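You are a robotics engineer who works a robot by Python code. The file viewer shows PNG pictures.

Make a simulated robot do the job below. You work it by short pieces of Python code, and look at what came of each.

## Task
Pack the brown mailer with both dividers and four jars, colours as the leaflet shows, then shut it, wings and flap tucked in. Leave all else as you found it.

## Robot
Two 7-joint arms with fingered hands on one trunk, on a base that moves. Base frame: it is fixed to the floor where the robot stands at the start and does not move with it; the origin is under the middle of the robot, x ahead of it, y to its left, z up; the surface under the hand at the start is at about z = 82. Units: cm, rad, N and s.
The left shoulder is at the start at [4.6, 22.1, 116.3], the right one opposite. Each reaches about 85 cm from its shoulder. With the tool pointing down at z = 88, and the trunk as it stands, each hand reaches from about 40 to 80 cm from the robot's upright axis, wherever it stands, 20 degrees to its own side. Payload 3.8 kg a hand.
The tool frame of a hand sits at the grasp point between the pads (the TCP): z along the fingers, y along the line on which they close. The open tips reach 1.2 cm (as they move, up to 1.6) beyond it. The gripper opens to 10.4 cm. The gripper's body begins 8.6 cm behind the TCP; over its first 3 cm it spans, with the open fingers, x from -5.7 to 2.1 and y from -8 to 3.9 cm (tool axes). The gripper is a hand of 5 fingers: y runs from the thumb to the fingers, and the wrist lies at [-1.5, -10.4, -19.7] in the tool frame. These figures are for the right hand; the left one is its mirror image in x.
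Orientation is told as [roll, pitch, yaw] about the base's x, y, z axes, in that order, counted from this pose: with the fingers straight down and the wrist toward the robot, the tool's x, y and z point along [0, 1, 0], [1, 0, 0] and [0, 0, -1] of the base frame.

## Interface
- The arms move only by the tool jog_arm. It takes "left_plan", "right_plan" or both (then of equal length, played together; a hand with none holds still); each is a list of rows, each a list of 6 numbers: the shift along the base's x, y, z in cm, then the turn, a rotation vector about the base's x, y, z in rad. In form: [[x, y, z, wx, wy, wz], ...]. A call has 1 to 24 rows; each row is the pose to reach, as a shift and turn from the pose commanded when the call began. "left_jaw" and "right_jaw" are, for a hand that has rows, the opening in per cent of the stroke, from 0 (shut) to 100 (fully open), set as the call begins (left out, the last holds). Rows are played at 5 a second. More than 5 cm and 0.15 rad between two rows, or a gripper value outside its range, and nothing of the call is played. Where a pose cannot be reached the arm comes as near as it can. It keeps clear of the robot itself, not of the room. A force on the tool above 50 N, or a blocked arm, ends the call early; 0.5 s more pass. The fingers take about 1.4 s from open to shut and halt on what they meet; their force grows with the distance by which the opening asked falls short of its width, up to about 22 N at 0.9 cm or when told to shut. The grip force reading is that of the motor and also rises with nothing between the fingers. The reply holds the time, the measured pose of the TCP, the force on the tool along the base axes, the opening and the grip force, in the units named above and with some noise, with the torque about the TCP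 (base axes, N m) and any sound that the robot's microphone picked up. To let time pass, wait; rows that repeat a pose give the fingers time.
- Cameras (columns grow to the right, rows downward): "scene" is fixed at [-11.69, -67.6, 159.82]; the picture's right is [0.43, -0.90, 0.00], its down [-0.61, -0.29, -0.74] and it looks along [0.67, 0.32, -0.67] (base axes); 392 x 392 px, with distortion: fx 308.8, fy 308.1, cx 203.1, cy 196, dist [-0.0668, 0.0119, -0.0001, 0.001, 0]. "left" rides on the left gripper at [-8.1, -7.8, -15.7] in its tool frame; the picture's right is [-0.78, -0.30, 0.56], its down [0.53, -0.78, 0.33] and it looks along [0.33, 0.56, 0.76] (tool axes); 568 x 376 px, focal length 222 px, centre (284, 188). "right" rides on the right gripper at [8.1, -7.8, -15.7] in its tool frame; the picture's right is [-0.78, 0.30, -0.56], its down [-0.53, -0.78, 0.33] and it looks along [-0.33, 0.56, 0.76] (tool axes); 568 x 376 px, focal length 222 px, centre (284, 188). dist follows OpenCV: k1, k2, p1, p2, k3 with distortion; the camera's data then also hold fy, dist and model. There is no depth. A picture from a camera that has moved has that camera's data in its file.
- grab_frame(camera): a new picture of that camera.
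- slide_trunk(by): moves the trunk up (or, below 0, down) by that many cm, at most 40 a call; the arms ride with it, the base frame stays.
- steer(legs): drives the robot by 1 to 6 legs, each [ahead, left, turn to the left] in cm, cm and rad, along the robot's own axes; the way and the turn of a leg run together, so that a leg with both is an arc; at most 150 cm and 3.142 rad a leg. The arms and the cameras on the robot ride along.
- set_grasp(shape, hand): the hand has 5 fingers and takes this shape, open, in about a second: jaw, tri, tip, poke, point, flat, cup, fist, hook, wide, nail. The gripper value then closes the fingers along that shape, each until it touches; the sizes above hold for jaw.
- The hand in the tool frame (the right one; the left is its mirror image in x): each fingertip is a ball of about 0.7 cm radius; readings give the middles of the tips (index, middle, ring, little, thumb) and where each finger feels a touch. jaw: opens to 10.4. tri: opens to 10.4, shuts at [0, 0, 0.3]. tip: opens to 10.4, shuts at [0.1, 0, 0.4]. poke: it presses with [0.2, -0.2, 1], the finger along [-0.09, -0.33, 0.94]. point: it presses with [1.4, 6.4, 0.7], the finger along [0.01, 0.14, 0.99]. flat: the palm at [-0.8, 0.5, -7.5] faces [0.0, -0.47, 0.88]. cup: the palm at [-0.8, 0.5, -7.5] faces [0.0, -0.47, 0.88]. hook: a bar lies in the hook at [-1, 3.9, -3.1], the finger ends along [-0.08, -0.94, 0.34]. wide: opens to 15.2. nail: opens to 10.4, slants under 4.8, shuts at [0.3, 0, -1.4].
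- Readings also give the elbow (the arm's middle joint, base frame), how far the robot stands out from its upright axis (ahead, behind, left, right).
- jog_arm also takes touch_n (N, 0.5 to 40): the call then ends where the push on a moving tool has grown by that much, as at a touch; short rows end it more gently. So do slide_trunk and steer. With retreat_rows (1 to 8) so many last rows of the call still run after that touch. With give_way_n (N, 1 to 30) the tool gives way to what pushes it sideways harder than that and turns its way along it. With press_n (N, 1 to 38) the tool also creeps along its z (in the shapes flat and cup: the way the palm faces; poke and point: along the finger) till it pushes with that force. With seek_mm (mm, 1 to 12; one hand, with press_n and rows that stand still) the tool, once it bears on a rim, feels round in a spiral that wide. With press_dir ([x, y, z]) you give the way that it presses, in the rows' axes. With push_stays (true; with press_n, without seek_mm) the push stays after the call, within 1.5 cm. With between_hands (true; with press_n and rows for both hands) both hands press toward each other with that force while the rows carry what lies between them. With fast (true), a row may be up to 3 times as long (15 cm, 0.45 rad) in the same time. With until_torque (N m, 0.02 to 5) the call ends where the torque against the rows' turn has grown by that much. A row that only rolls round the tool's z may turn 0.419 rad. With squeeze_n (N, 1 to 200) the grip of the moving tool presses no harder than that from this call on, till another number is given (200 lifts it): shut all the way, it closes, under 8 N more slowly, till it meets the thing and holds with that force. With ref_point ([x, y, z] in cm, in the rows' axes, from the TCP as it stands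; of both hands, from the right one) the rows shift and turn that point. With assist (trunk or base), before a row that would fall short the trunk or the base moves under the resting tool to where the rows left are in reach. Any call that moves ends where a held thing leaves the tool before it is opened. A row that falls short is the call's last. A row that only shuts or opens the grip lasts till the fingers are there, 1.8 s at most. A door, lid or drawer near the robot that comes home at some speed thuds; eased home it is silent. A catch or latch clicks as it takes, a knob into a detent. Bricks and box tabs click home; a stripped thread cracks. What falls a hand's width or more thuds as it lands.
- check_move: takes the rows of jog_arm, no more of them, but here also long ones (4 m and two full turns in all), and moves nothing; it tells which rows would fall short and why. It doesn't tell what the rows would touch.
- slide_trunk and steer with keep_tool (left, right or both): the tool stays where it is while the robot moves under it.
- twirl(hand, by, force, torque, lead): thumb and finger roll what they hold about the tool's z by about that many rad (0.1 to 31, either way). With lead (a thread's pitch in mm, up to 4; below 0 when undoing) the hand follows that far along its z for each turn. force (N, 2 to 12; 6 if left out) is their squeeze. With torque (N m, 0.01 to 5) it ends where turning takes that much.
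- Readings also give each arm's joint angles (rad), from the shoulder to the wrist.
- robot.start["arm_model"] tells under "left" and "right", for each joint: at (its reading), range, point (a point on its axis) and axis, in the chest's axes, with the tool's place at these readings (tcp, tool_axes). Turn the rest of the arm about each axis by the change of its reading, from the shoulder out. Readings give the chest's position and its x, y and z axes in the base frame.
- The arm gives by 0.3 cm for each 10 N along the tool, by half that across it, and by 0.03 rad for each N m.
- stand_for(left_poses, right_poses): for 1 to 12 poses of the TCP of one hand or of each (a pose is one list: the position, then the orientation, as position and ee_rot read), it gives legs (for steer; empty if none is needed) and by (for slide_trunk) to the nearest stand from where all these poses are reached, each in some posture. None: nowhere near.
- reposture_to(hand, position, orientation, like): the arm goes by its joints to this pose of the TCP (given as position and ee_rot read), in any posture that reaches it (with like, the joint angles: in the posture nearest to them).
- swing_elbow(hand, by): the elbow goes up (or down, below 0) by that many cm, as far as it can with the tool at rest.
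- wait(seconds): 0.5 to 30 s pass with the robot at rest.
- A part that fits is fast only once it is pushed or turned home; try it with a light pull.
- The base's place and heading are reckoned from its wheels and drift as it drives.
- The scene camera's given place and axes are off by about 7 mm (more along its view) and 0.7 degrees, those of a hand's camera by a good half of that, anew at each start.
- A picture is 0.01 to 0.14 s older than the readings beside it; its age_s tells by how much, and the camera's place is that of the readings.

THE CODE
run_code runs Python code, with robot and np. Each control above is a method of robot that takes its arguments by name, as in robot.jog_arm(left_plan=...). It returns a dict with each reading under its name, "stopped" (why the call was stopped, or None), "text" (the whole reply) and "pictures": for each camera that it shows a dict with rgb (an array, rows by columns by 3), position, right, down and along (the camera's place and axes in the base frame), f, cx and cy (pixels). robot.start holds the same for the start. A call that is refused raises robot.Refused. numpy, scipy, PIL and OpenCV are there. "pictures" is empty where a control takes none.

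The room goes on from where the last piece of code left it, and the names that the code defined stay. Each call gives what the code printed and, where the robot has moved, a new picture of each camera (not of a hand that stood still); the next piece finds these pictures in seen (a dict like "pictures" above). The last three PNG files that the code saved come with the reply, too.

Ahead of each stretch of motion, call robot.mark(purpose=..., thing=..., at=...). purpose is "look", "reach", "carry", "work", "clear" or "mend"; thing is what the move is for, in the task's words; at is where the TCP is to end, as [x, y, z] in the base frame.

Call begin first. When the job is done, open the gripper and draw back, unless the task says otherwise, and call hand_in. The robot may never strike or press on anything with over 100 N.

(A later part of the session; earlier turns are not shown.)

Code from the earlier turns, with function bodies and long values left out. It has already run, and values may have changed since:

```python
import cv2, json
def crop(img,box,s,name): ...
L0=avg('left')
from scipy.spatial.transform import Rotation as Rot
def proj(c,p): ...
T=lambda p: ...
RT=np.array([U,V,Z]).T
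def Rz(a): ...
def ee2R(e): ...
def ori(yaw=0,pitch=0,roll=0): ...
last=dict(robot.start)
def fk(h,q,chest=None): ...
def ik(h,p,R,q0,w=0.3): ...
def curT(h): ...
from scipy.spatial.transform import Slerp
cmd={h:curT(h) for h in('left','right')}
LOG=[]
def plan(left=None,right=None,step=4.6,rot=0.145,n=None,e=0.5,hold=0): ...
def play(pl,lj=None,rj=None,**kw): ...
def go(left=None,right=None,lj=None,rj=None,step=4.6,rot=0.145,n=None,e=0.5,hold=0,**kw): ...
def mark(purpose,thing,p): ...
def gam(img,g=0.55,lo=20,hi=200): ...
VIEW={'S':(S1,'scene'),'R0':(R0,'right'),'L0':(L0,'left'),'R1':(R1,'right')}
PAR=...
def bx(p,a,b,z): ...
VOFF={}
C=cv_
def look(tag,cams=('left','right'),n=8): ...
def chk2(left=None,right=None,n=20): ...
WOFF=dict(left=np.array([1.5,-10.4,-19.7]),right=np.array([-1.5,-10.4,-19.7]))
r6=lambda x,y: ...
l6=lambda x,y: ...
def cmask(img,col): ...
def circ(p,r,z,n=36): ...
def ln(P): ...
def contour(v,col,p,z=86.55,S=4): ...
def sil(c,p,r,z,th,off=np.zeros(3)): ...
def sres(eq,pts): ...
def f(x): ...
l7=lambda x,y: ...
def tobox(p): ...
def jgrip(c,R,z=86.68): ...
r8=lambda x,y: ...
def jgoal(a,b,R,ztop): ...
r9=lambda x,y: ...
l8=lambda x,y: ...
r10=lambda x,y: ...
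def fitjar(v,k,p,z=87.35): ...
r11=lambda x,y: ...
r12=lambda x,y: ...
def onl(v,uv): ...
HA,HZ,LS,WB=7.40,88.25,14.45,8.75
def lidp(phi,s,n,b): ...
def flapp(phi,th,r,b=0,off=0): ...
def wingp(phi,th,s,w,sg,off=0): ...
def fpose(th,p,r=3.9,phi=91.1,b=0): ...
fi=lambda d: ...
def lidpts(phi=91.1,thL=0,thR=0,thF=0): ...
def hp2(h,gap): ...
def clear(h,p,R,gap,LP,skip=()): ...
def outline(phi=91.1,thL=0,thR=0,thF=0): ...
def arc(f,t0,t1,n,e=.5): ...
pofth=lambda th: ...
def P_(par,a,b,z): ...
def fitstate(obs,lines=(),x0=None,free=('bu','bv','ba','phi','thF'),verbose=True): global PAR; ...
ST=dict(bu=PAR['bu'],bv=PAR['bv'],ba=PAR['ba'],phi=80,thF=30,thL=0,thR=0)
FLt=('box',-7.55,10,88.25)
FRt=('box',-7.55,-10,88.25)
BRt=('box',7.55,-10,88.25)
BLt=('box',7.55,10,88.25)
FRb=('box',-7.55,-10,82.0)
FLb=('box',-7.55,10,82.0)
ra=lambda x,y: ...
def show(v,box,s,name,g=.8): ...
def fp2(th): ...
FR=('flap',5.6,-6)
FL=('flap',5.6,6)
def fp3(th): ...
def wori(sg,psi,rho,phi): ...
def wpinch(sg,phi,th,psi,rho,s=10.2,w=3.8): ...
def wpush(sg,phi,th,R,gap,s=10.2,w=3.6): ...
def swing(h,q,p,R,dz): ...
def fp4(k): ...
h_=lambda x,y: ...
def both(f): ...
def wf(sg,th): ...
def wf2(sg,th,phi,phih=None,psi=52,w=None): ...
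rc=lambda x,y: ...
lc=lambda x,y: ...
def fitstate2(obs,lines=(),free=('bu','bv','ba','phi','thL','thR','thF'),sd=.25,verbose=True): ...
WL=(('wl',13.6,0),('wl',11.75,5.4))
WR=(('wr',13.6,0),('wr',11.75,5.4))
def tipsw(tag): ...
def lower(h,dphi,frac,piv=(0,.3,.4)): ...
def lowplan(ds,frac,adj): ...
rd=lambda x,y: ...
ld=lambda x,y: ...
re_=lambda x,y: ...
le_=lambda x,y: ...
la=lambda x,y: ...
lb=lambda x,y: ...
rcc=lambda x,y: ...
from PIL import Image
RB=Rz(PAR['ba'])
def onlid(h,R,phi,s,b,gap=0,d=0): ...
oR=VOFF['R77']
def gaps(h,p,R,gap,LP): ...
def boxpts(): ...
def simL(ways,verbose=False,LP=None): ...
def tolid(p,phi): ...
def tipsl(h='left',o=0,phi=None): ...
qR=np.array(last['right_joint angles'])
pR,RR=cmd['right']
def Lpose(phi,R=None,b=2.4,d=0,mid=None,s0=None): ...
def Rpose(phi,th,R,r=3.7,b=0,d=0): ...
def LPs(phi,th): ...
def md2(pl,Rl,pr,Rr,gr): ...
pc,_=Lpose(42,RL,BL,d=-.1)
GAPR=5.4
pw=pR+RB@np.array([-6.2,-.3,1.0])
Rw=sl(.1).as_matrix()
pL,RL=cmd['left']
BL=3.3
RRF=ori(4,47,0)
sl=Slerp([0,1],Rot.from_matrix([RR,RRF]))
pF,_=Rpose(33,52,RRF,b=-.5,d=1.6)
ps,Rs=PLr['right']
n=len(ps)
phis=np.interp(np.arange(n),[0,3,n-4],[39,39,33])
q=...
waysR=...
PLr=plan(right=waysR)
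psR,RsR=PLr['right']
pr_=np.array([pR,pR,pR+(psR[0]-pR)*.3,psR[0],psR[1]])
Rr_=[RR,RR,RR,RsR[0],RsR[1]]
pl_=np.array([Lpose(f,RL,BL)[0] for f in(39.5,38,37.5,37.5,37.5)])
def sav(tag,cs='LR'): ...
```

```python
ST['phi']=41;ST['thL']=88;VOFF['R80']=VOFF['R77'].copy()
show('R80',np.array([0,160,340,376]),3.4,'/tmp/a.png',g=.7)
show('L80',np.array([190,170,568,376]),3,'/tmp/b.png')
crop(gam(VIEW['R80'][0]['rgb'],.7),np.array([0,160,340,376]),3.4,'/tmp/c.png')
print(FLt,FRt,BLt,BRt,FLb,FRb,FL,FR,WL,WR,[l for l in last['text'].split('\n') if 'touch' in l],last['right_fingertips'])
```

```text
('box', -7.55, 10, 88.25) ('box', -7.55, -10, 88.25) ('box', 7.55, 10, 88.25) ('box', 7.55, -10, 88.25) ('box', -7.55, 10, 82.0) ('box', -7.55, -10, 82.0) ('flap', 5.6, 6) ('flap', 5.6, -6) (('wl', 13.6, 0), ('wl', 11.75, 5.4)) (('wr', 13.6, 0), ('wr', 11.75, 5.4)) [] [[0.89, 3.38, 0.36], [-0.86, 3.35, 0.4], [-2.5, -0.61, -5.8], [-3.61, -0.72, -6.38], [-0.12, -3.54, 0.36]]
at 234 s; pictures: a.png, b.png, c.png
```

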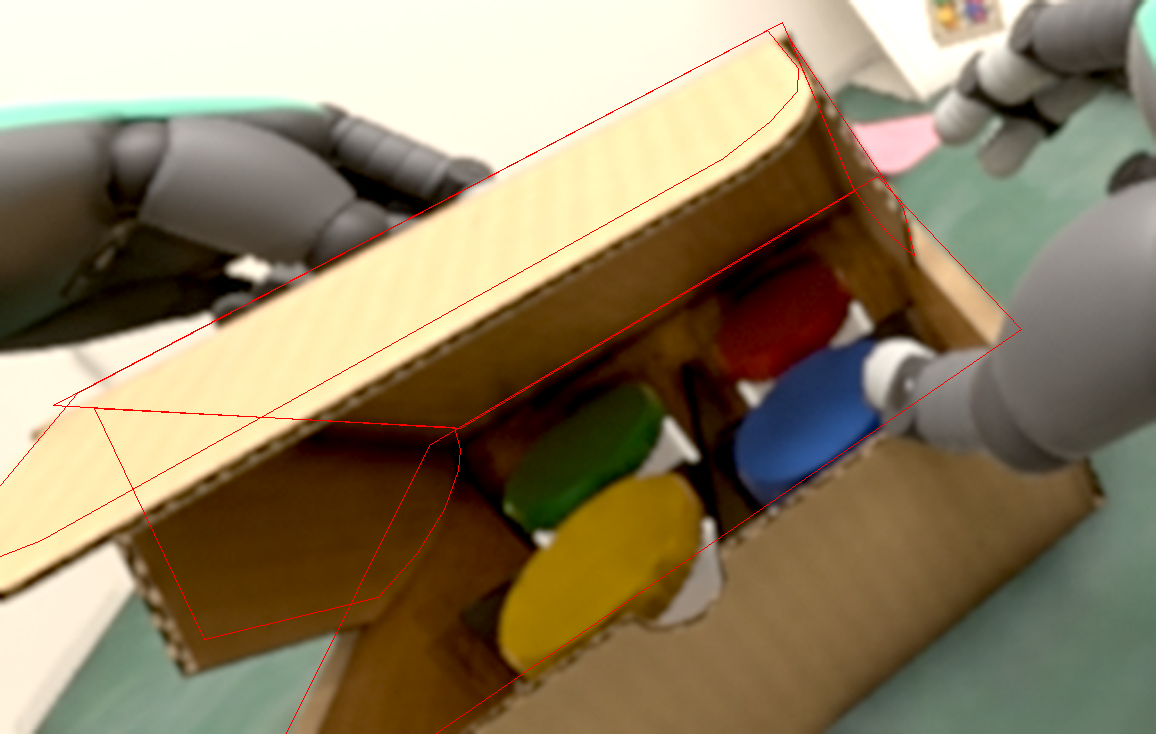

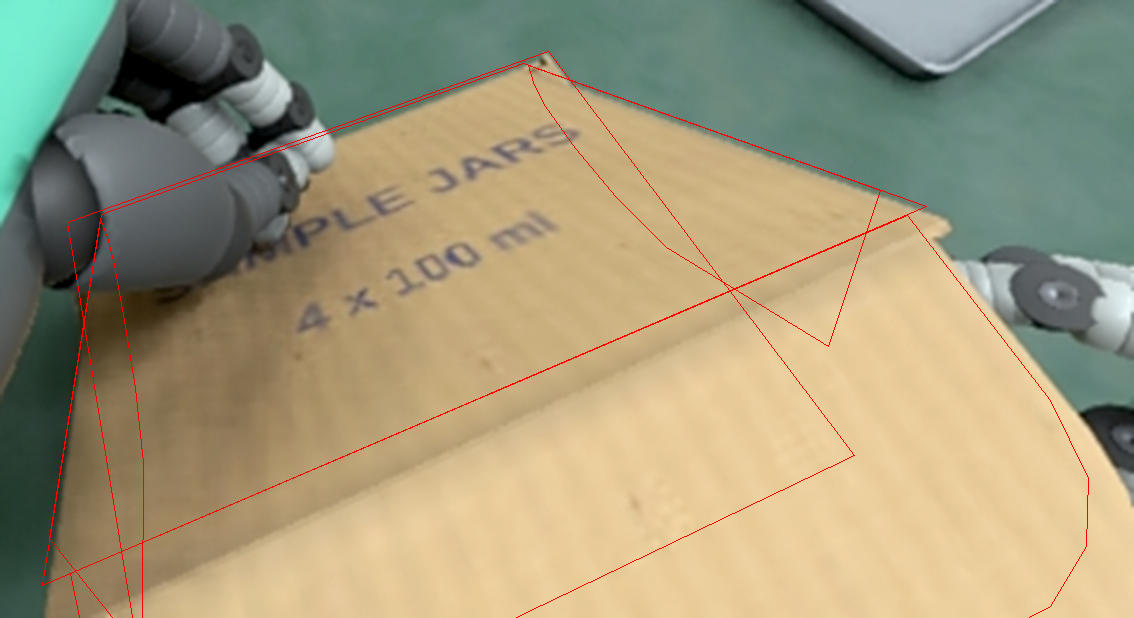

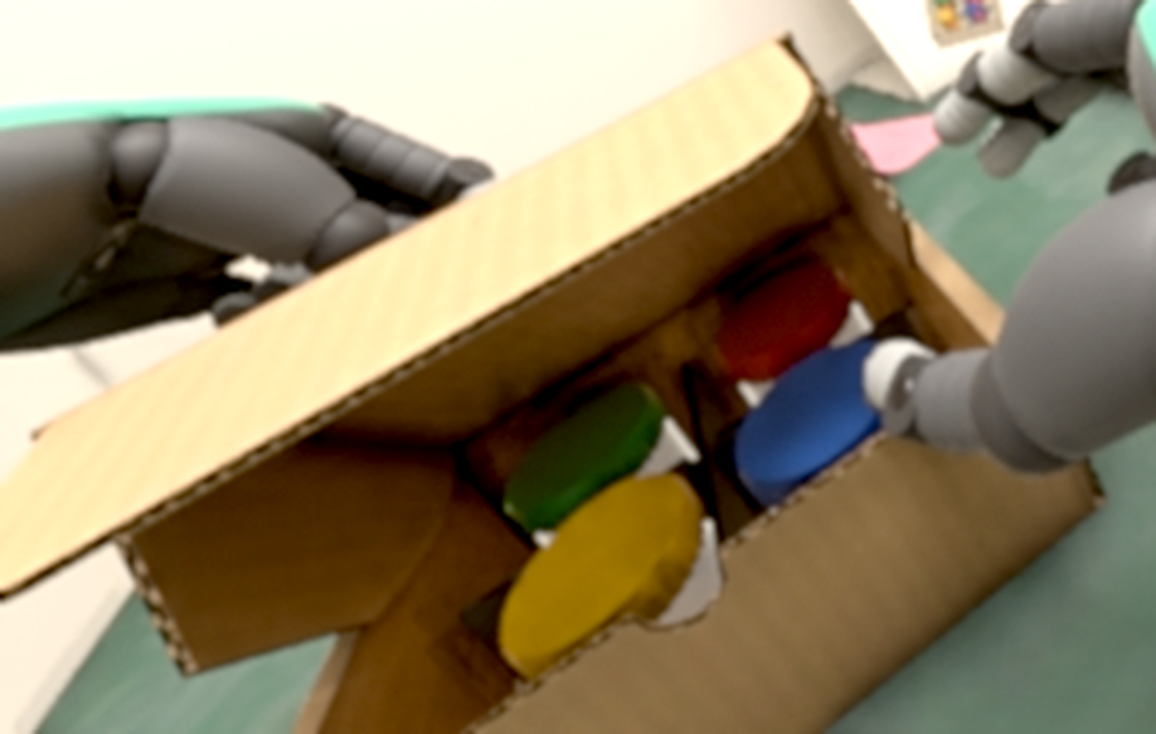

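```python
def cr(x,y,box,s): return (x/s+box[0],y/s+box[1])
r_=lambda x,y:cr(x,y,(0,160),3.4);l_=lambda x,y:cr(x,y,(190,170),3)
CL,CR=('lid',LS,0,8.75),('lid',LS,0,-8.75)
HL,HR=('lid',0,0,8.75),('lid',0,0,-8.75)
obs=[('R80',CR,r_(790,37)),('R80',CL,r_(34,437)),('R80',FRb,r_(1103,500)),('R80',('wl',11.75,5.4),r_(192,672)),('L80',CR,l_(948,224)),('L80',BRt,l_(551,55))]
lines=[('R80',FLt,FRt,r_(*p)) for p in[(480,718),(600,638),(760,526),(860,455)]]+[('R80',FL,FR,r_(*p)) for p in[(200,497),(500,323),(700,205)]]+[('R80',FLb,FRb,r_(*p)) for p in[(900,675)]]+[('L80',CL,CR,l_(*p)) for p in[(300,522),(600,380)]]+[('L80',CL,HL,l_(*p)) for p in[(57,520),(72,400)]]
fitstate2(obs,lines,free=('bu','bv','ba','phi','thF'))
show('R80',np.array([0,160,340,376]),3.4,'/tmp/a.png',g=.7)
show('L80',np.array([190,170,568,376]),3,'/tmp/b.png')
tipsl(o=VOFF['L80'])
```

```text
{'bu': 51.68, 'bv': 7.97, 'ba': -9.07, 'phi': 40.17, 'thF': 53.85, 'thL': 88.0, 'thR': 86.89} {'L80': array([ 0.13,  0.16, -0.26]), 'R80': array([-0.13, -0.16, -0.18])} [-1.8 -0.3 -0.1 -0.2  1.1  0.4  0.5  0.2 -0.   0.1 -0.7 -0.6 -1.3 -0.1  0.2  0.1  0.2  0.1 -0.5  1.8  0.6 -0.9  0.  -0.3] sd [0.19 0.2  0.15 0.2  0.58]
left index [-0.96  0.75  0.36] s,n,b [ 5.19 -2.22  1.19] abz [ 4.87  1.19 93.29]
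left middle [ 1.03 -0.55 -0.21] s,n,b [ 5.71 -1.01  3.25] abz [ 3.69  3.25 92.71]
left thumb [-0.11  0.54  0.02] s,n,b [ 5.21 -2.    2.1 ] abz [ 4.71  2.1  93.13]
at 234 s; pictures: a.png, b.png
```

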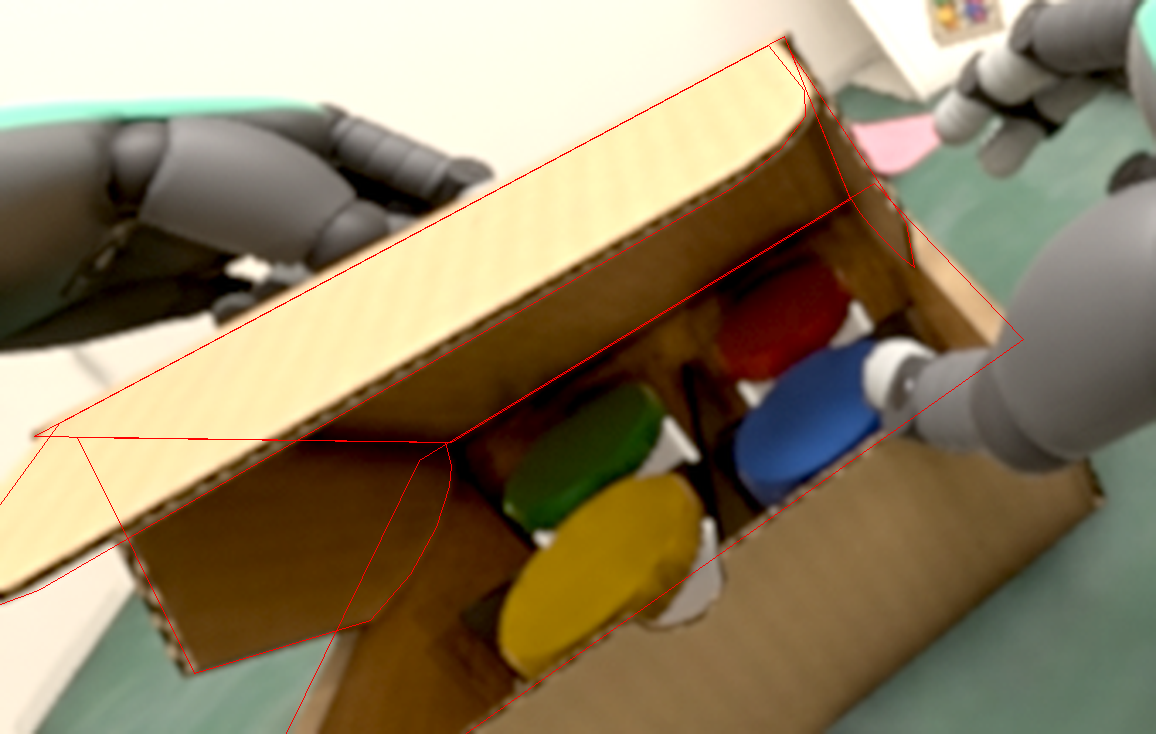

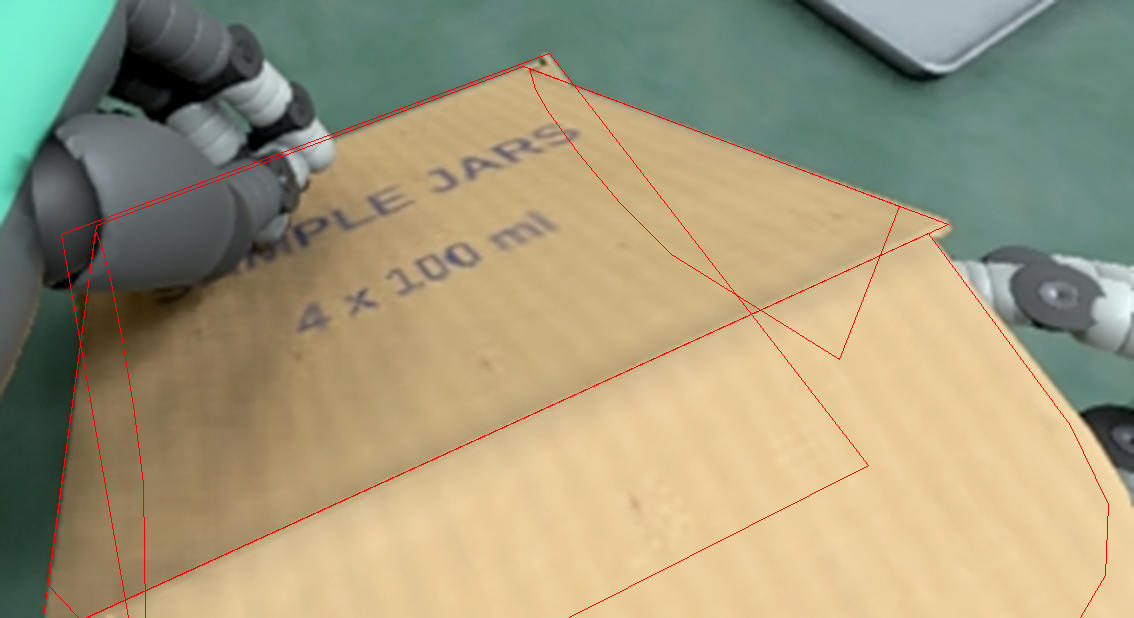

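```python
oL=VOFF['L80'];oR=VOFF['R80'];BOXP=boxpts()
def setL(phi,o):
    global L0
    pm,Rm=curT('left');tip=pm+o+Rm@np.array(last['left_fingertips'])[1]
    L0=dict(phi=phi,snb=tolid(tip,phi),tip=tip,cmd=cmd['left'][0].copy(),R=cmd['left'][1])
setL(ST['phi'],oL);print(L0['snb'])
def Lp(phi):
    s,n_,b=L0['snb'];return L0['cmd']+lidp(phi,s-.72*np.radians(L0['phi']-phi),n_,b)-L0['tip'],L0['R']
THB=np.array(last['right_fingertips'])[4]
def Rp(phi,th,R,r=3.7,b=-.5,d=0): return flapp(phi,th,r,b,1.0+d)-R@THB-oR,R
pR,RR=cmd['right'];qR=np.array(last['right_joint angles'])
RRF=ori(4,47,0);sl=Slerp([0,1],Rot.from_matrix([RR,RRF]))
pF,_=Rp(30,54,RRF,d=1.0)
waysR=[(pR+RB@np.array([-3.6,0,1.0]),Rz(6)@sl(.12).as_matrix()),(bx(PAR,-13.3,-7,96.3),Rz(13)@sl(.5).as_matrix()),(pF+RB@np.array([-1.8,-1.2,1.2]),Rz(4)@sl(.9).as_matrix()),(pF,RRF)]
PLr=plan(right=waysR);ps,Rs=PLr['right'];n=len(ps);print(n)
phis=np.interp(np.arange(n),[-1,0,n-5],[40.17,39.5,30])
q=qR
for p,R,ph in zip(ps,Rs,phis):
    q,err=ik('right',p,R,q);print(round(ph),tobox(p).round(1),clear('right',p+oR,R,GAPR,LPs(ph,54)),clear('right',p+oR,R,GAPR,LPs(ph+4,54)),md2(*Lp(ph),p,R,GAPR),q.round(2),round(err,2),(p+R@WOFF['right']).round(0),T(fk('right',q)[2][3]).round(0))
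```

```text
[ 5.71 -1.01  3.25]
11
40 [-8.2 -9.8 92.3] (2.6, 'tip', 'wr') (2.6, 'tip', 'wr') (14.4, 'ttip', 'ttip') [ 0.37  0.11 -1.16  1.82 -1.35 -1.84  2.37] 0.0 [20.  1. 93.] [ 20. -32.  88.]
38 [-9.9 -9.7 92.8] (2.6, 'tip', 'flap') (3.0, 'tip', 'flap') (15.6, 'ttip', 'tip') [ 0.36  0.15 -1.2   1.89 -1.35 -1.82  2.28] 0.0 [18. -0. 94.] [ 20. -33.  88.]
36 [-11.   -9.4  93.5] (1.7, 'tip', 'flap') (1.8, 'tip', 'flap') (15.7, 'thumb', 'tip') [ 0.37  0.18 -1.23  1.95 -1.34 -1.79  2.17] 0.0 [17. -1. 94.] [ 21. -33.  88.]
35 [-12.   -8.9  94.3] (1.5, 'tip', 'flap') (0.9, 'tip', 'flap') (15.5, 'thumb', 'tip') [ 0.39  0.2  -1.26  2.   -1.32 -1.76  2.03] 0.0 [16. -2. 96.] [ 21. -34.  88.]
33 [-12.9  -8.1  95.3] (1.9, 'tip', 'flap') (1.3, 'tip', 'flap') (14.9, 'thumb', 'tip') [ 0.41  0.21 -1.28  2.05 -1.28 -1.73  1.88] 0.0 [16. -3. 97.] [ 22. -34.  89.]
32 [-13.3  -7.   96.3] (3.1, 'tip', 'flap') (2.2, 'tip', 'flap') (13.6, 'cam', 'fing') [ 0.45  0.21 -1.28  2.1  -1.21 -1.69  1.72] 0.0 [16. -3. 99.] [ 23. -33.  89.]
30 [-12.7  -5.3  97.7] (4.1, 'ttip', 'flap') (3.9, 'tip', 'flap') (10.8, 'cam', 'fing') [ 0.51  0.14 -1.25  2.06 -1.15 -1.71  1.52] 0.0 [ 17.  -1. 101.] [ 24. -31.  89.]
30 [-11.2  -3.2  99.1] (3.5, 'ttip', 'flap') (3.1, 'ttip', 'flap') (7.7, 'cam', 'fing') [ 0.58  0.06 -1.21  2.   -1.07 -1.71  1.36] 0.0 [ 19.   1. 103.] [ 25. -28.  90.]
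30 [-9.6 -1.5 99.9] (3.2, 'ttip', 'flap') (2.3, 'ttip', 'flap') (5.2, 'cam', 'fing') [ 0.65  0.01 -1.17  1.92 -1.01 -1.7   1.24] 0.0 [ 21.   3. 105.] [ 26. -26.  91.]
30 [-8.3 -0.4 99.8] (2.5, 'ttip', 'flap') (1.5, 'ttip', 'flap') (4.0, 'cam', 'fing') [ 0.69 -0.02 -1.14  1.85 -0.97 -1.7   1.16] 0.0 [ 22.   5. 105.] [ 26. -25.  92.]
30 [-7.1  0.3 98.8] (1.2, 'ttip', 'flap') (0.3, 'ttip', 'flap') (3.6, 'thumb', 'tip') [ 0.71 -0.04 -1.13  1.78 -0.95 -1.7   1.13] 0.0 [ 23.   6. 105.] [ 27. -24.  93.]
at 234 s; pictures: none, as the robot has not moved
```

```python
mark('reach','front flap of the lid',pF)
r=play({'left':(np.array([Lp(f)[0] for f in phis]),[L0['R']]*n),'right':(ps,Rs)})
look('81',['left','right','scene'])
ST['phi']=30;VOFF['R81']=oR.copy();VOFF['L81']=oL.copy()
tipsl(o=oL)
show('R81',np.array([100,150,568,376]),2.5,'/tmp/a.png',g=.9)
show('L81',np.array([190,150,568,376]),3,'/tmp/b.png')
sav('81','R')
```

```text
left p [55.23  9.39 92.36] eul [-31.1  -1.5 -12.1] F [1.26 0.86 0.8 ] tq [0.03, 0.03, -0.03] gap 0.0 grip 5.3 elb [ 15.  25. 104.] q [1.183, 0.405, -0.895, 1.162, 1.494, -1.1, 0.014]
right p [44.65  9.43 98.5 ] eul [ -0.3 -46.6   4.1] F [-1.3  -0.01 -1.1 ] tq [-0.01, -0.03, -0.01] gap 5.38 grip 0.1 elb [ 28. -24.  93.] q [0.75, -0.026, -1.157, 1.777, -0.906, -1.737, 1.15]
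  | right_touch: [-, [-0.87, 6.37, -3.59], -, -, -]
  | left joints allow a turn about the tool's z of: [0.698, -1.92]
  | right joints allow a turn about the tool's z of: [0.524, -4.887]
  | stops so far: 1
left index [-0.86  0.81  0.45] s,n,b [ 4.78 -1.77  1.13] abz [ 4.14  1.13 92.18]
left middle [ 1.06 -0.6  -0.1 ] s,n,b [ 5.63 -0.64  3.13] abz [ 2.85  3.13 91.62]
left thumb [-0.2   0.52 -0.07] s,n,b [ 5.05 -1.73  1.98] abz [ 3.89  1.98 92.27]
at 237 s; pictures: scene, right, left, a.png, b.png, R81.png
```

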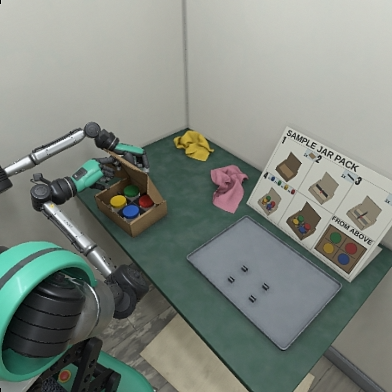

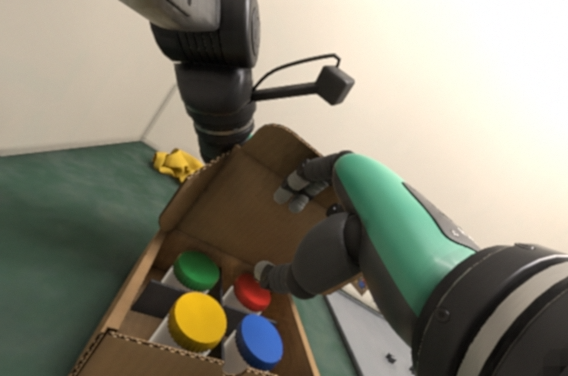

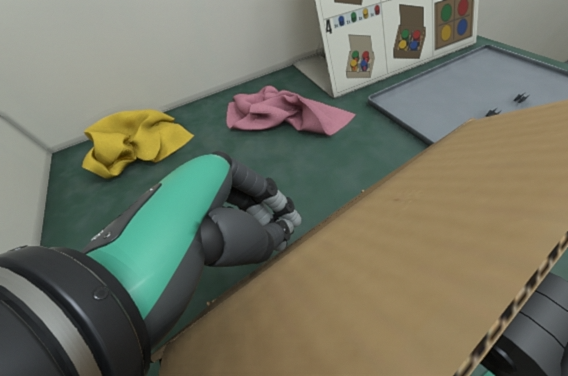

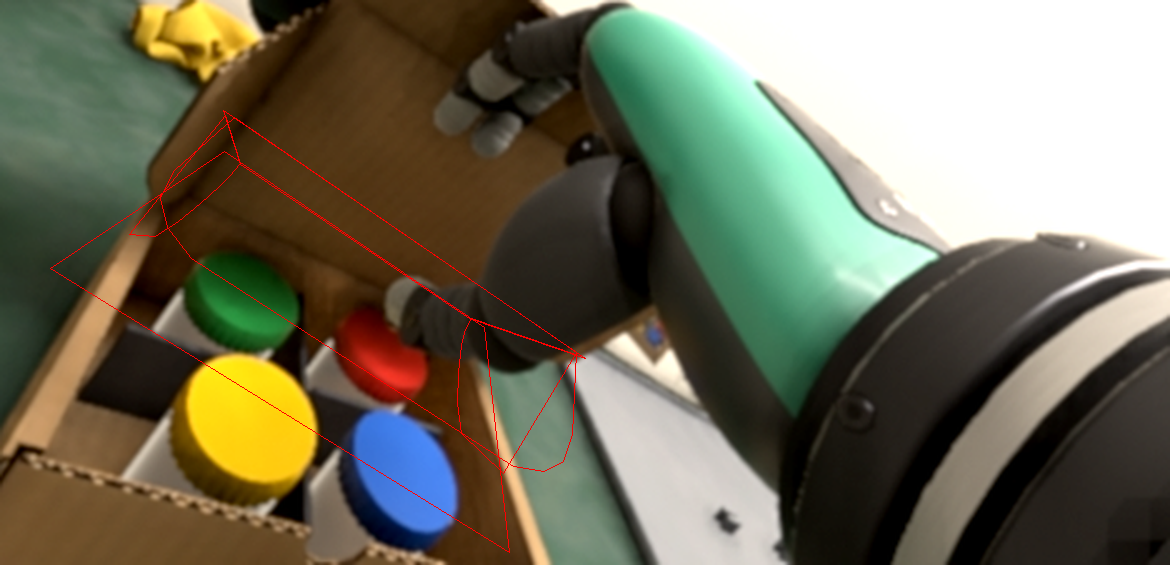

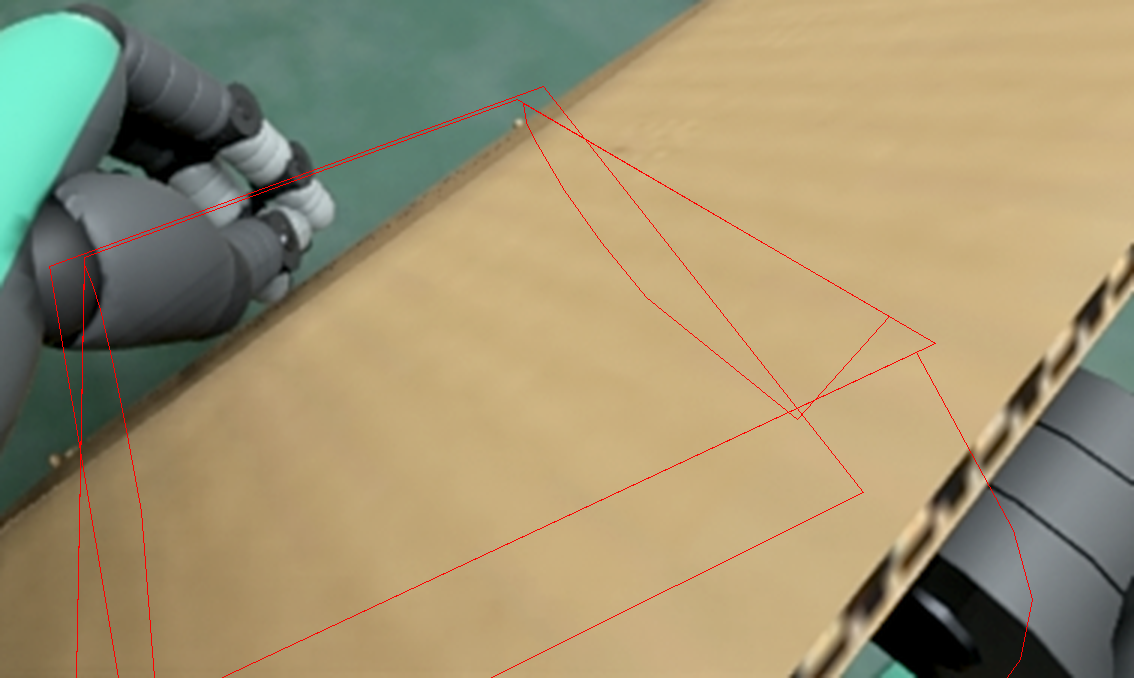

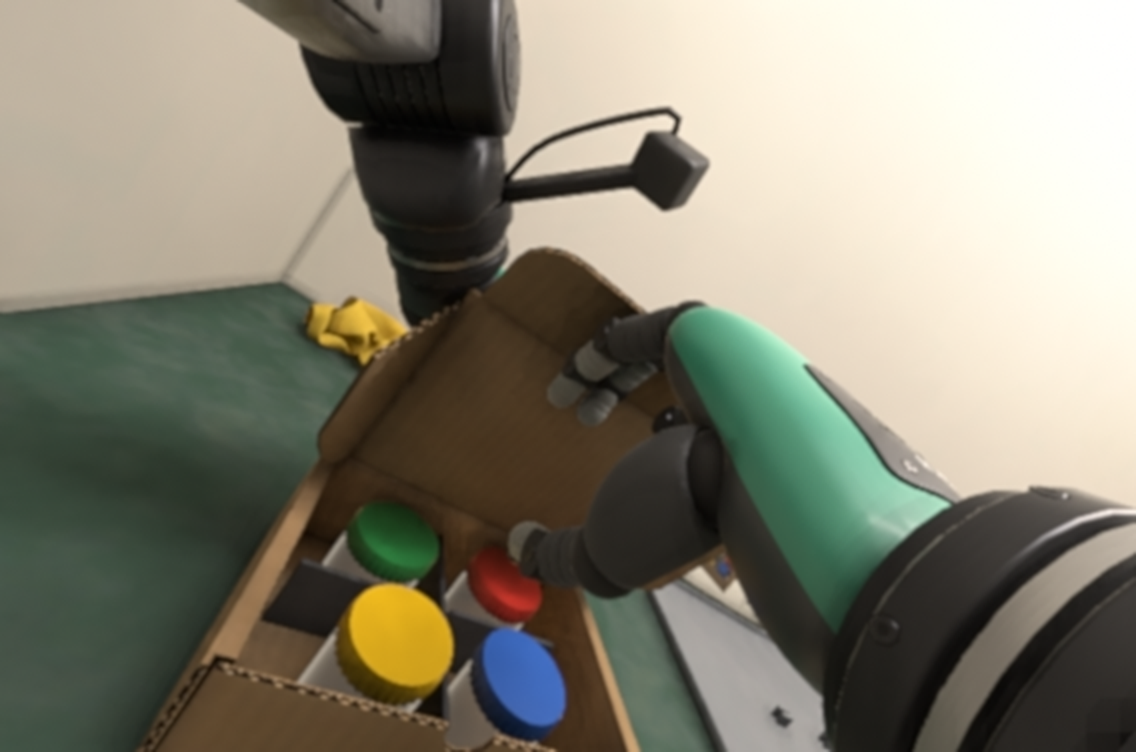

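```python
crop(gam(VIEW['R81'][0]['rgb'],.7),np.array([60,110,360,376]),3.8,'/tmp/a.png')
crop(gam(VIEW['S81'][0]['rgb'],.8),np.array([70,120,190,250]),8,'/tmp/b.png')
crop(gam(VIEW['L81'][0]['rgb'],.9),np.array([130,80,568,376]),2.6,'/tmp/c.png')
print(last['text'])
```

```text
clock: 236.3
left_position: [54.49, -13.03, 92.36]
left_ee_rot: [-0.542, -0.026, -0.615]
left_force: [1.5, 0.3, 0.8]
left_wrist_torque: [0.03, 0.03, -0.03]
left_finger_gap: 0.0
left_grip_force: 5.3
left_shape: tri
left_fingertips: [[-0.86, 0.81, 0.45], [1.06, -0.6, -0.1], [2.48, -0.75, -5.99], [3.47, -0.73, -6.62], [-0.2, 0.52, -0.07]]
left_joint angles: [1.183, 0.405, -0.895, 1.162, 1.494, -1.1, 0.014]
left_elbow: [23.07, 16.9, 103.92]
right_position: [44.77, -8.84, 98.5]
right_ee_rot: [-0.006, -0.814, -0.332]
right_force: [-1.2, 0.5, -1.1]
right_wrist_torque: [-0.01, -0.03, -0.01]
right_finger_gap: 5.38
right_grip_force: 0.1
right_shape: tri
right_fingertips: [[0.89, 3.38, 0.36], [-0.87, 3.37, 0.33], [-2.49, -0.66, -5.4], [-3.63, -0.76, -6.14], [-0.12, -3.54, 0.36]]
right_touch: [-, [-0.87, 6.37, -3.59], -, -, -]
right_joint angles: [0.75, -0.026, -1.157, 1.777, -0.906, -1.737, 1.15]
right_elbow: [16.28, -33.09, 93.3]
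left joints allow a turn about the tool's z of: [0.698, -1.92]
right joints allow a turn about the tool's z of: [0.524, -4.887]
trunk travel left (down, up): [-23.8, 21.8]
robot x, y, heading: [-6.83, -14.46, 0.0]
stands out: [68.7, 38.0, 39.5, 34.4]
chest position: [-6.03, -14.46, 116.66]
chest axes: [[0.992, 0.0021, -0.1262], [-0.0021, 1.0, 0.0], [0.1262, 0.0003, 0.992]]
stops so far: 1
at 237 s; pictures: a.png, b.png, c.png
```

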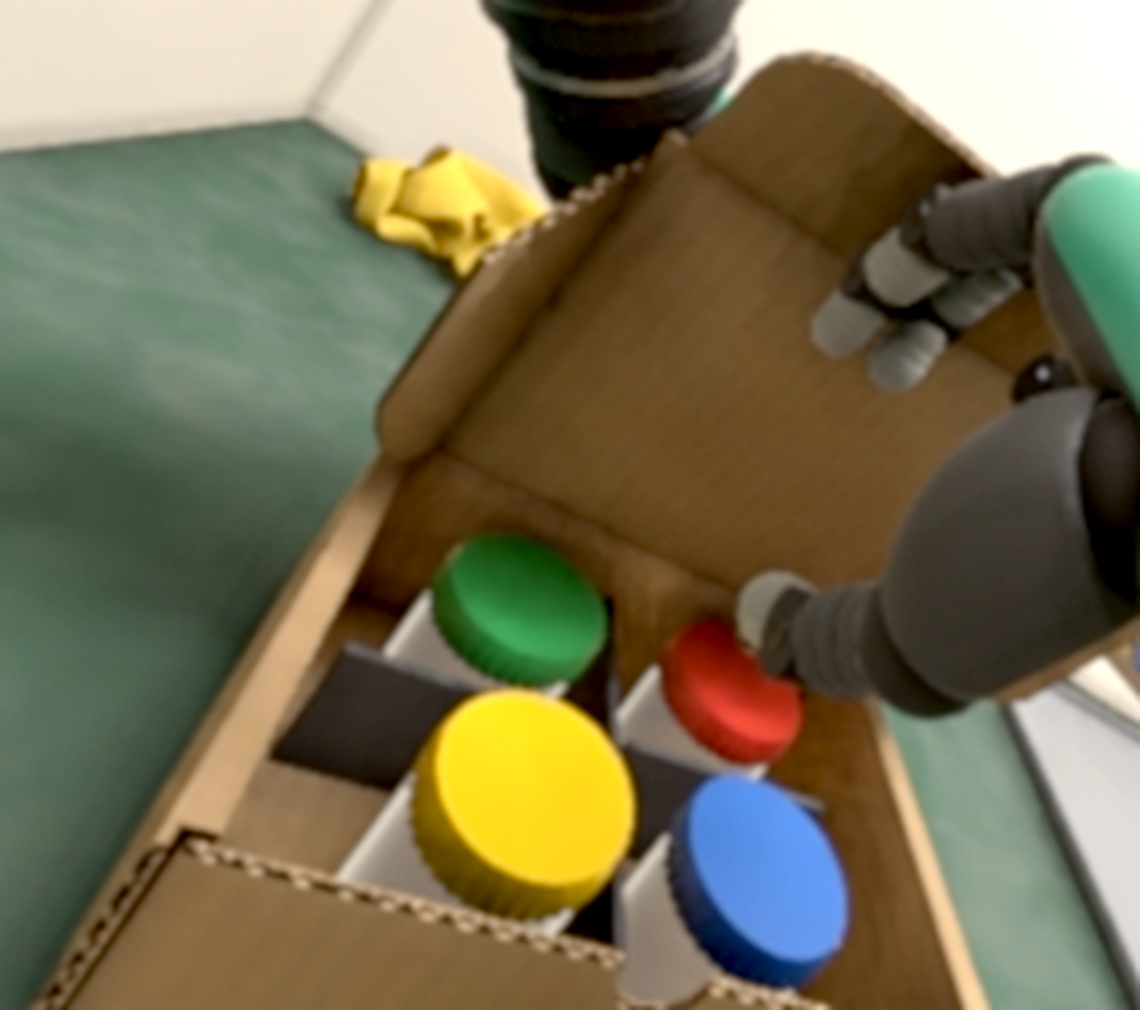

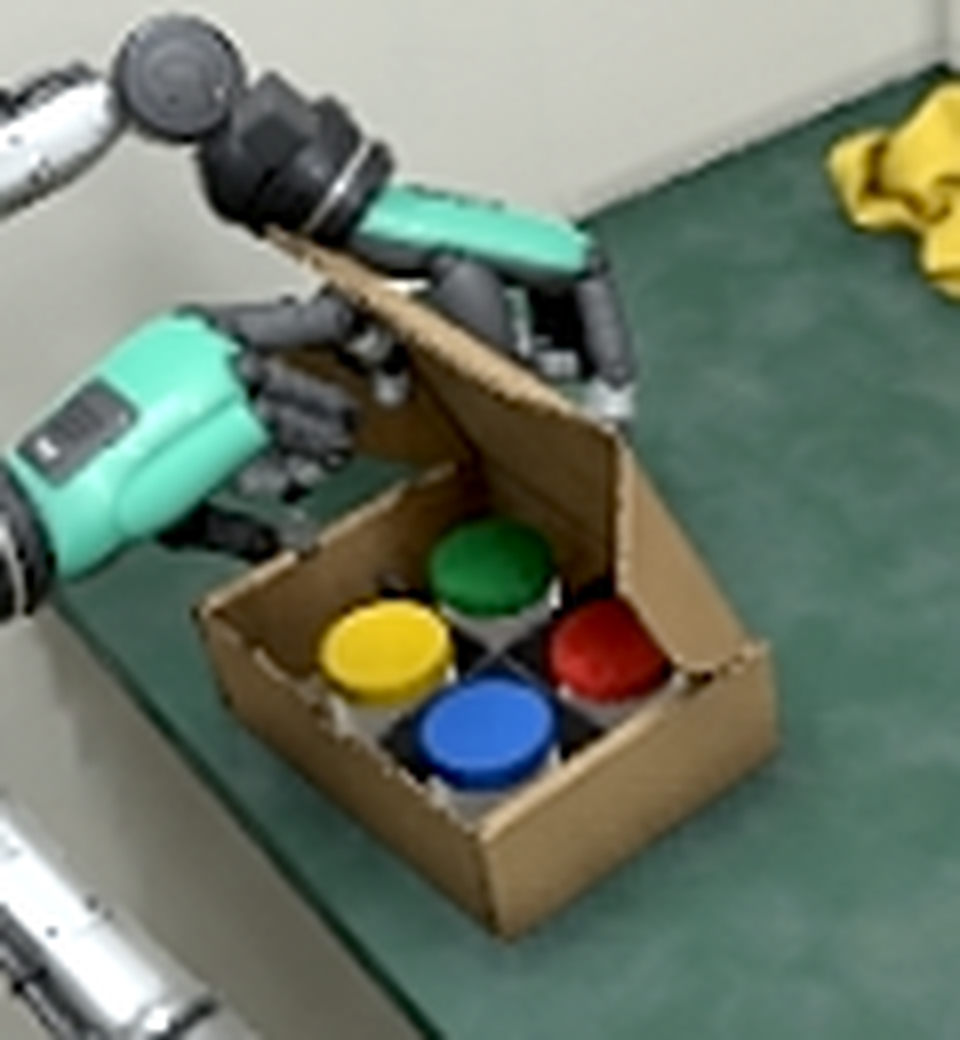

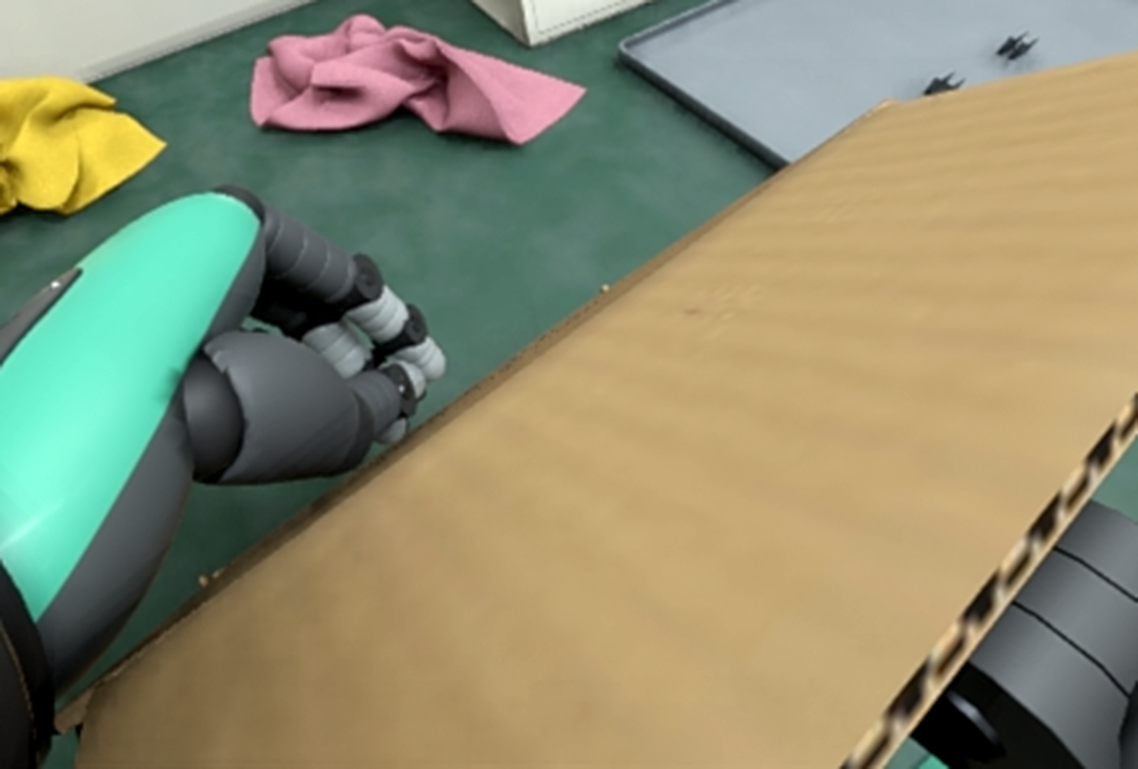

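```python
r_=lambda x,y:cr(x,y,(60,110),3.8);l_=lambda x,y:cr(x,y,(130,80),2.6);s_=lambda x,y:cr(x,y,(70,120),8)
BRb=('box',7.55,-10,82.0)
ST.update(bu=48.5,bv=8,ba=3,phi=70,thF=50,thL=70,thR=70)
obs=[('R81',FLt,r_(152,843)),('R81',CL,r_(680,135)),('R81',('wl',11.75,5.4),r_(478,268)),('R81',('wl',6.3,5.4),r_(380,410)),
('L81',BRt,l_(605,288)),('L81',BLt,l_(203,580)),('L81',CR,l_(890,102)),('L81',CL,l_(58,725)),
('S81',FRt,s_(487,828)),('S81',FRb,s_(505,935)),('S81',BRt,s_(765,645)),('S81',BRb,s_(778,745)),('S81',FLt,s_(200,612)),('S81',CR,s_(620,430)),('S81',('wr',11.75,5.4),s_(620,590)),('S81',('wr',6.3,5.4),s_(680,670))]
lines=[('R81',FLt,FRt,r_(*p)) for p in[(300,876),(500,930),(600,958),(780,1003)]]+[('R81',FL,FR,r_(*p)) for p in[(900,100),(980,165)]]+[('R81',CL,CR,r_(*p)) for p in[(780,210),(990,360)]]+[('L81',FL,FR,l_(*p)) for p in[(870,745),(1125,410)]]
try:
    fitstate2(obs,lines)
except Exception as e: print('err',e)
show('R81',np.array([60,110,360,376]),3.8,'/tmp/a.png',g=.7)
show('S81',np.array([70,120,190,250]),8,'/tmp/b.png')
show('L81',np.array([130,80,568,376]),2.6,'/tmp/c.png')
```

```text
{'bu': 48.27, 'bv': 7.77, 'ba': 6.38, 'phi': 69.28, 'thF': 25.87, 'thL': 68.27, 'thR': 52.89} {'L81': array([ 0.08,  0.14, -0.11]), 'R81': array([-0.05,  0.04, -0.09]), 'S81': array([-0.03, -0.19,  0.02])} [ 0.6 -0.2 -2.8 -0.8  0.9 -1.   0.1 -0.1 -0.2 -1.  -1.3  0.1  0.5 -0.   0.4  0.5 -0.3  1.2  0.5  0.9  0.7 -0.6  0.5 -0.1 -0.7 -1.  -0.4  0.2  0.4
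  0.3 -0.4 -0.6 -1.  -0.4  0.2 -0.2 -0.6 -0.7  0.1  0.7  0.9 -0.7] sd [0.15 0.17 0.1  0.17 0.65 1.95 0.5 ]
at 237 s; pictures: a.png, b.png, c.png
```

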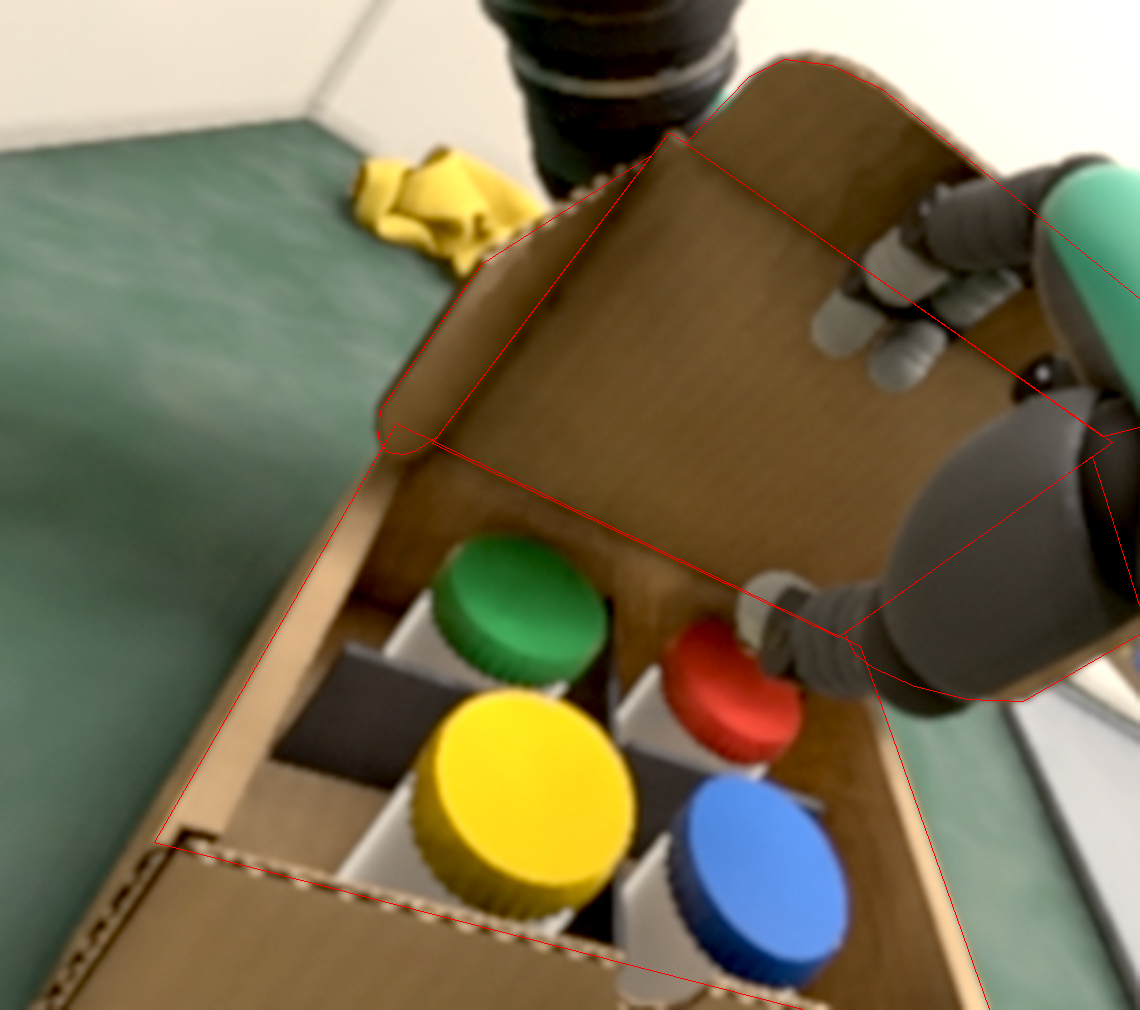

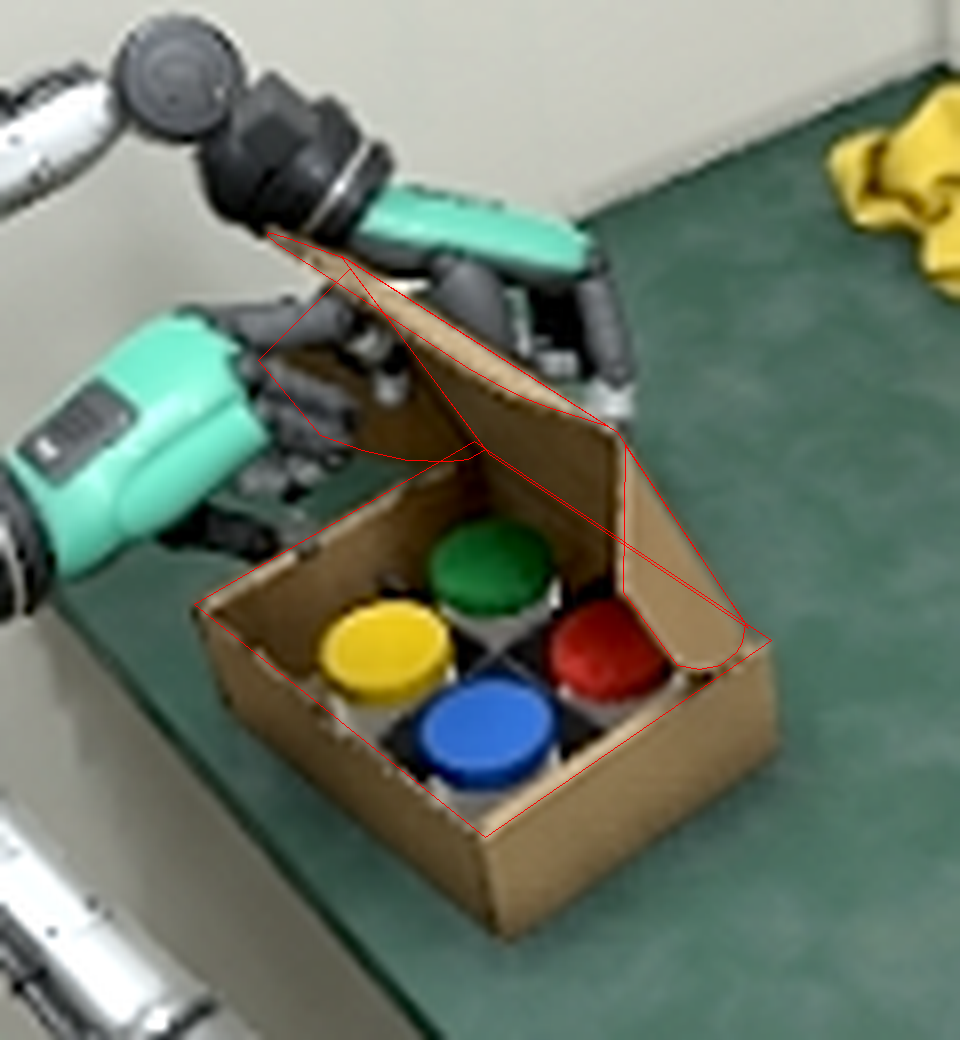

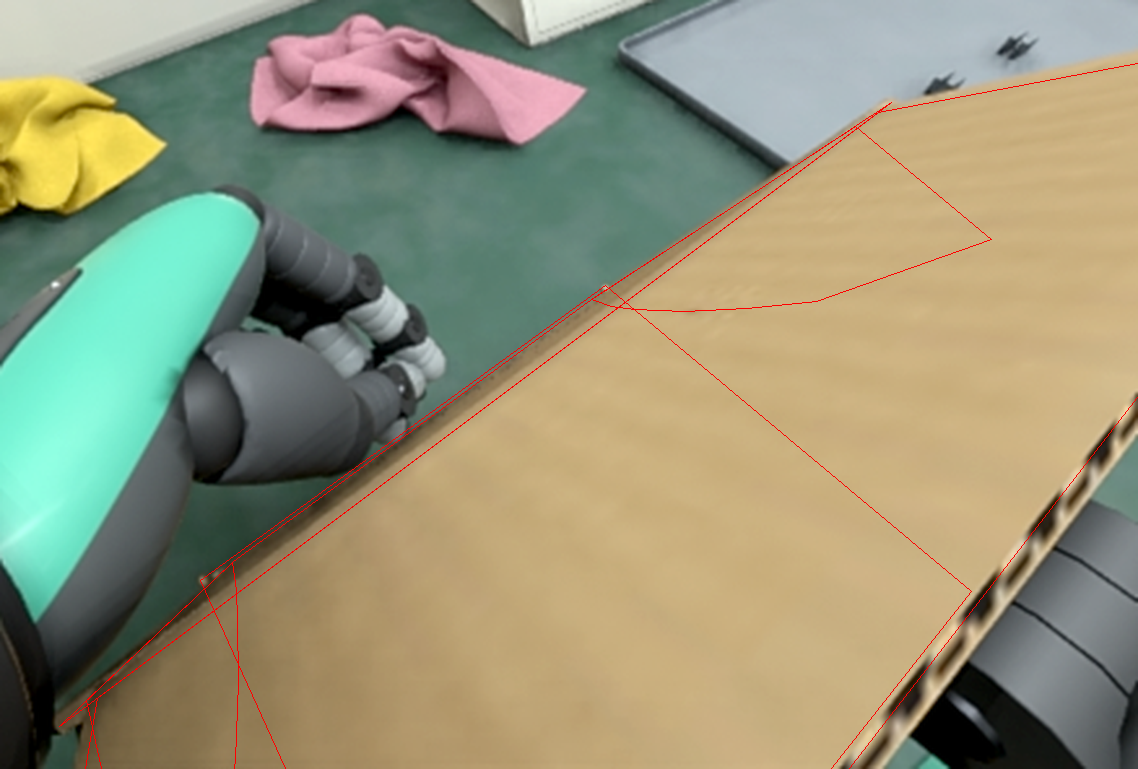

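```python
def handov(v,h,p,R,gap,box,s,name,g=.8,model=None):
    P,rr,N=(model or hp2)(h,gap);W=p+P@R.T;c=C(v);im=np.array(crop(gam(VIEW[v][0]['rgb'],g),box,s,name))
    for w,r in zip(W,rr):
        z=(w-c['position'])@c['along']
        if z<r+.3: continue
        d=w-c['position'];d/=np.linalg.norm(d);e1=np.cross(d,[0,0,1]);e1/=np.linalg.norm(e1);e2=np.cross(d,e1)
        pts=np.array([(proj(c,w+r*(np.cos(t)*e1+np.sin(t)*e2))-box[:2])*s for t in np.linspace(0,2*np.pi,24)])
        if np.abs(pts).max()<5000: cv2.polylines(im,[pts.round().astype(np.int32)],True,(255,0,0),1)
    Image.fromarray(im).save(name)
pr,Rr=curT('right');pl,Rl=curT('left')
handov('R81','right',pr+VOFF['R81'],Rr,5.4,np.array([230,120,568,376]),3.2,'/tmp/a.png')
handov('S81','right',pr,Rr,5.4,np.array([20,120,170,230]),7.5,'/tmp/b.png')
L80=[l for l in LOG if abs(l['clock']-233.5)<1][-1]
p80=T(np.array(L80['left_position']));R80=RT.T@ee2R(L80['left_ee_rot'])
handov('R80','left',p80+VOFF['L80'],R80,0,np.array([0,140,200,290]),5.5,'/tmp/c.png')
print([ (l['clock']) for l in LOG[-8:]])
```

```text
[224.0, 226.1, 228.2, 230.8, 230.8, 232.0, 233.6, 236.3]
at 237 s; pictures: a.png, b.png, c.png
```

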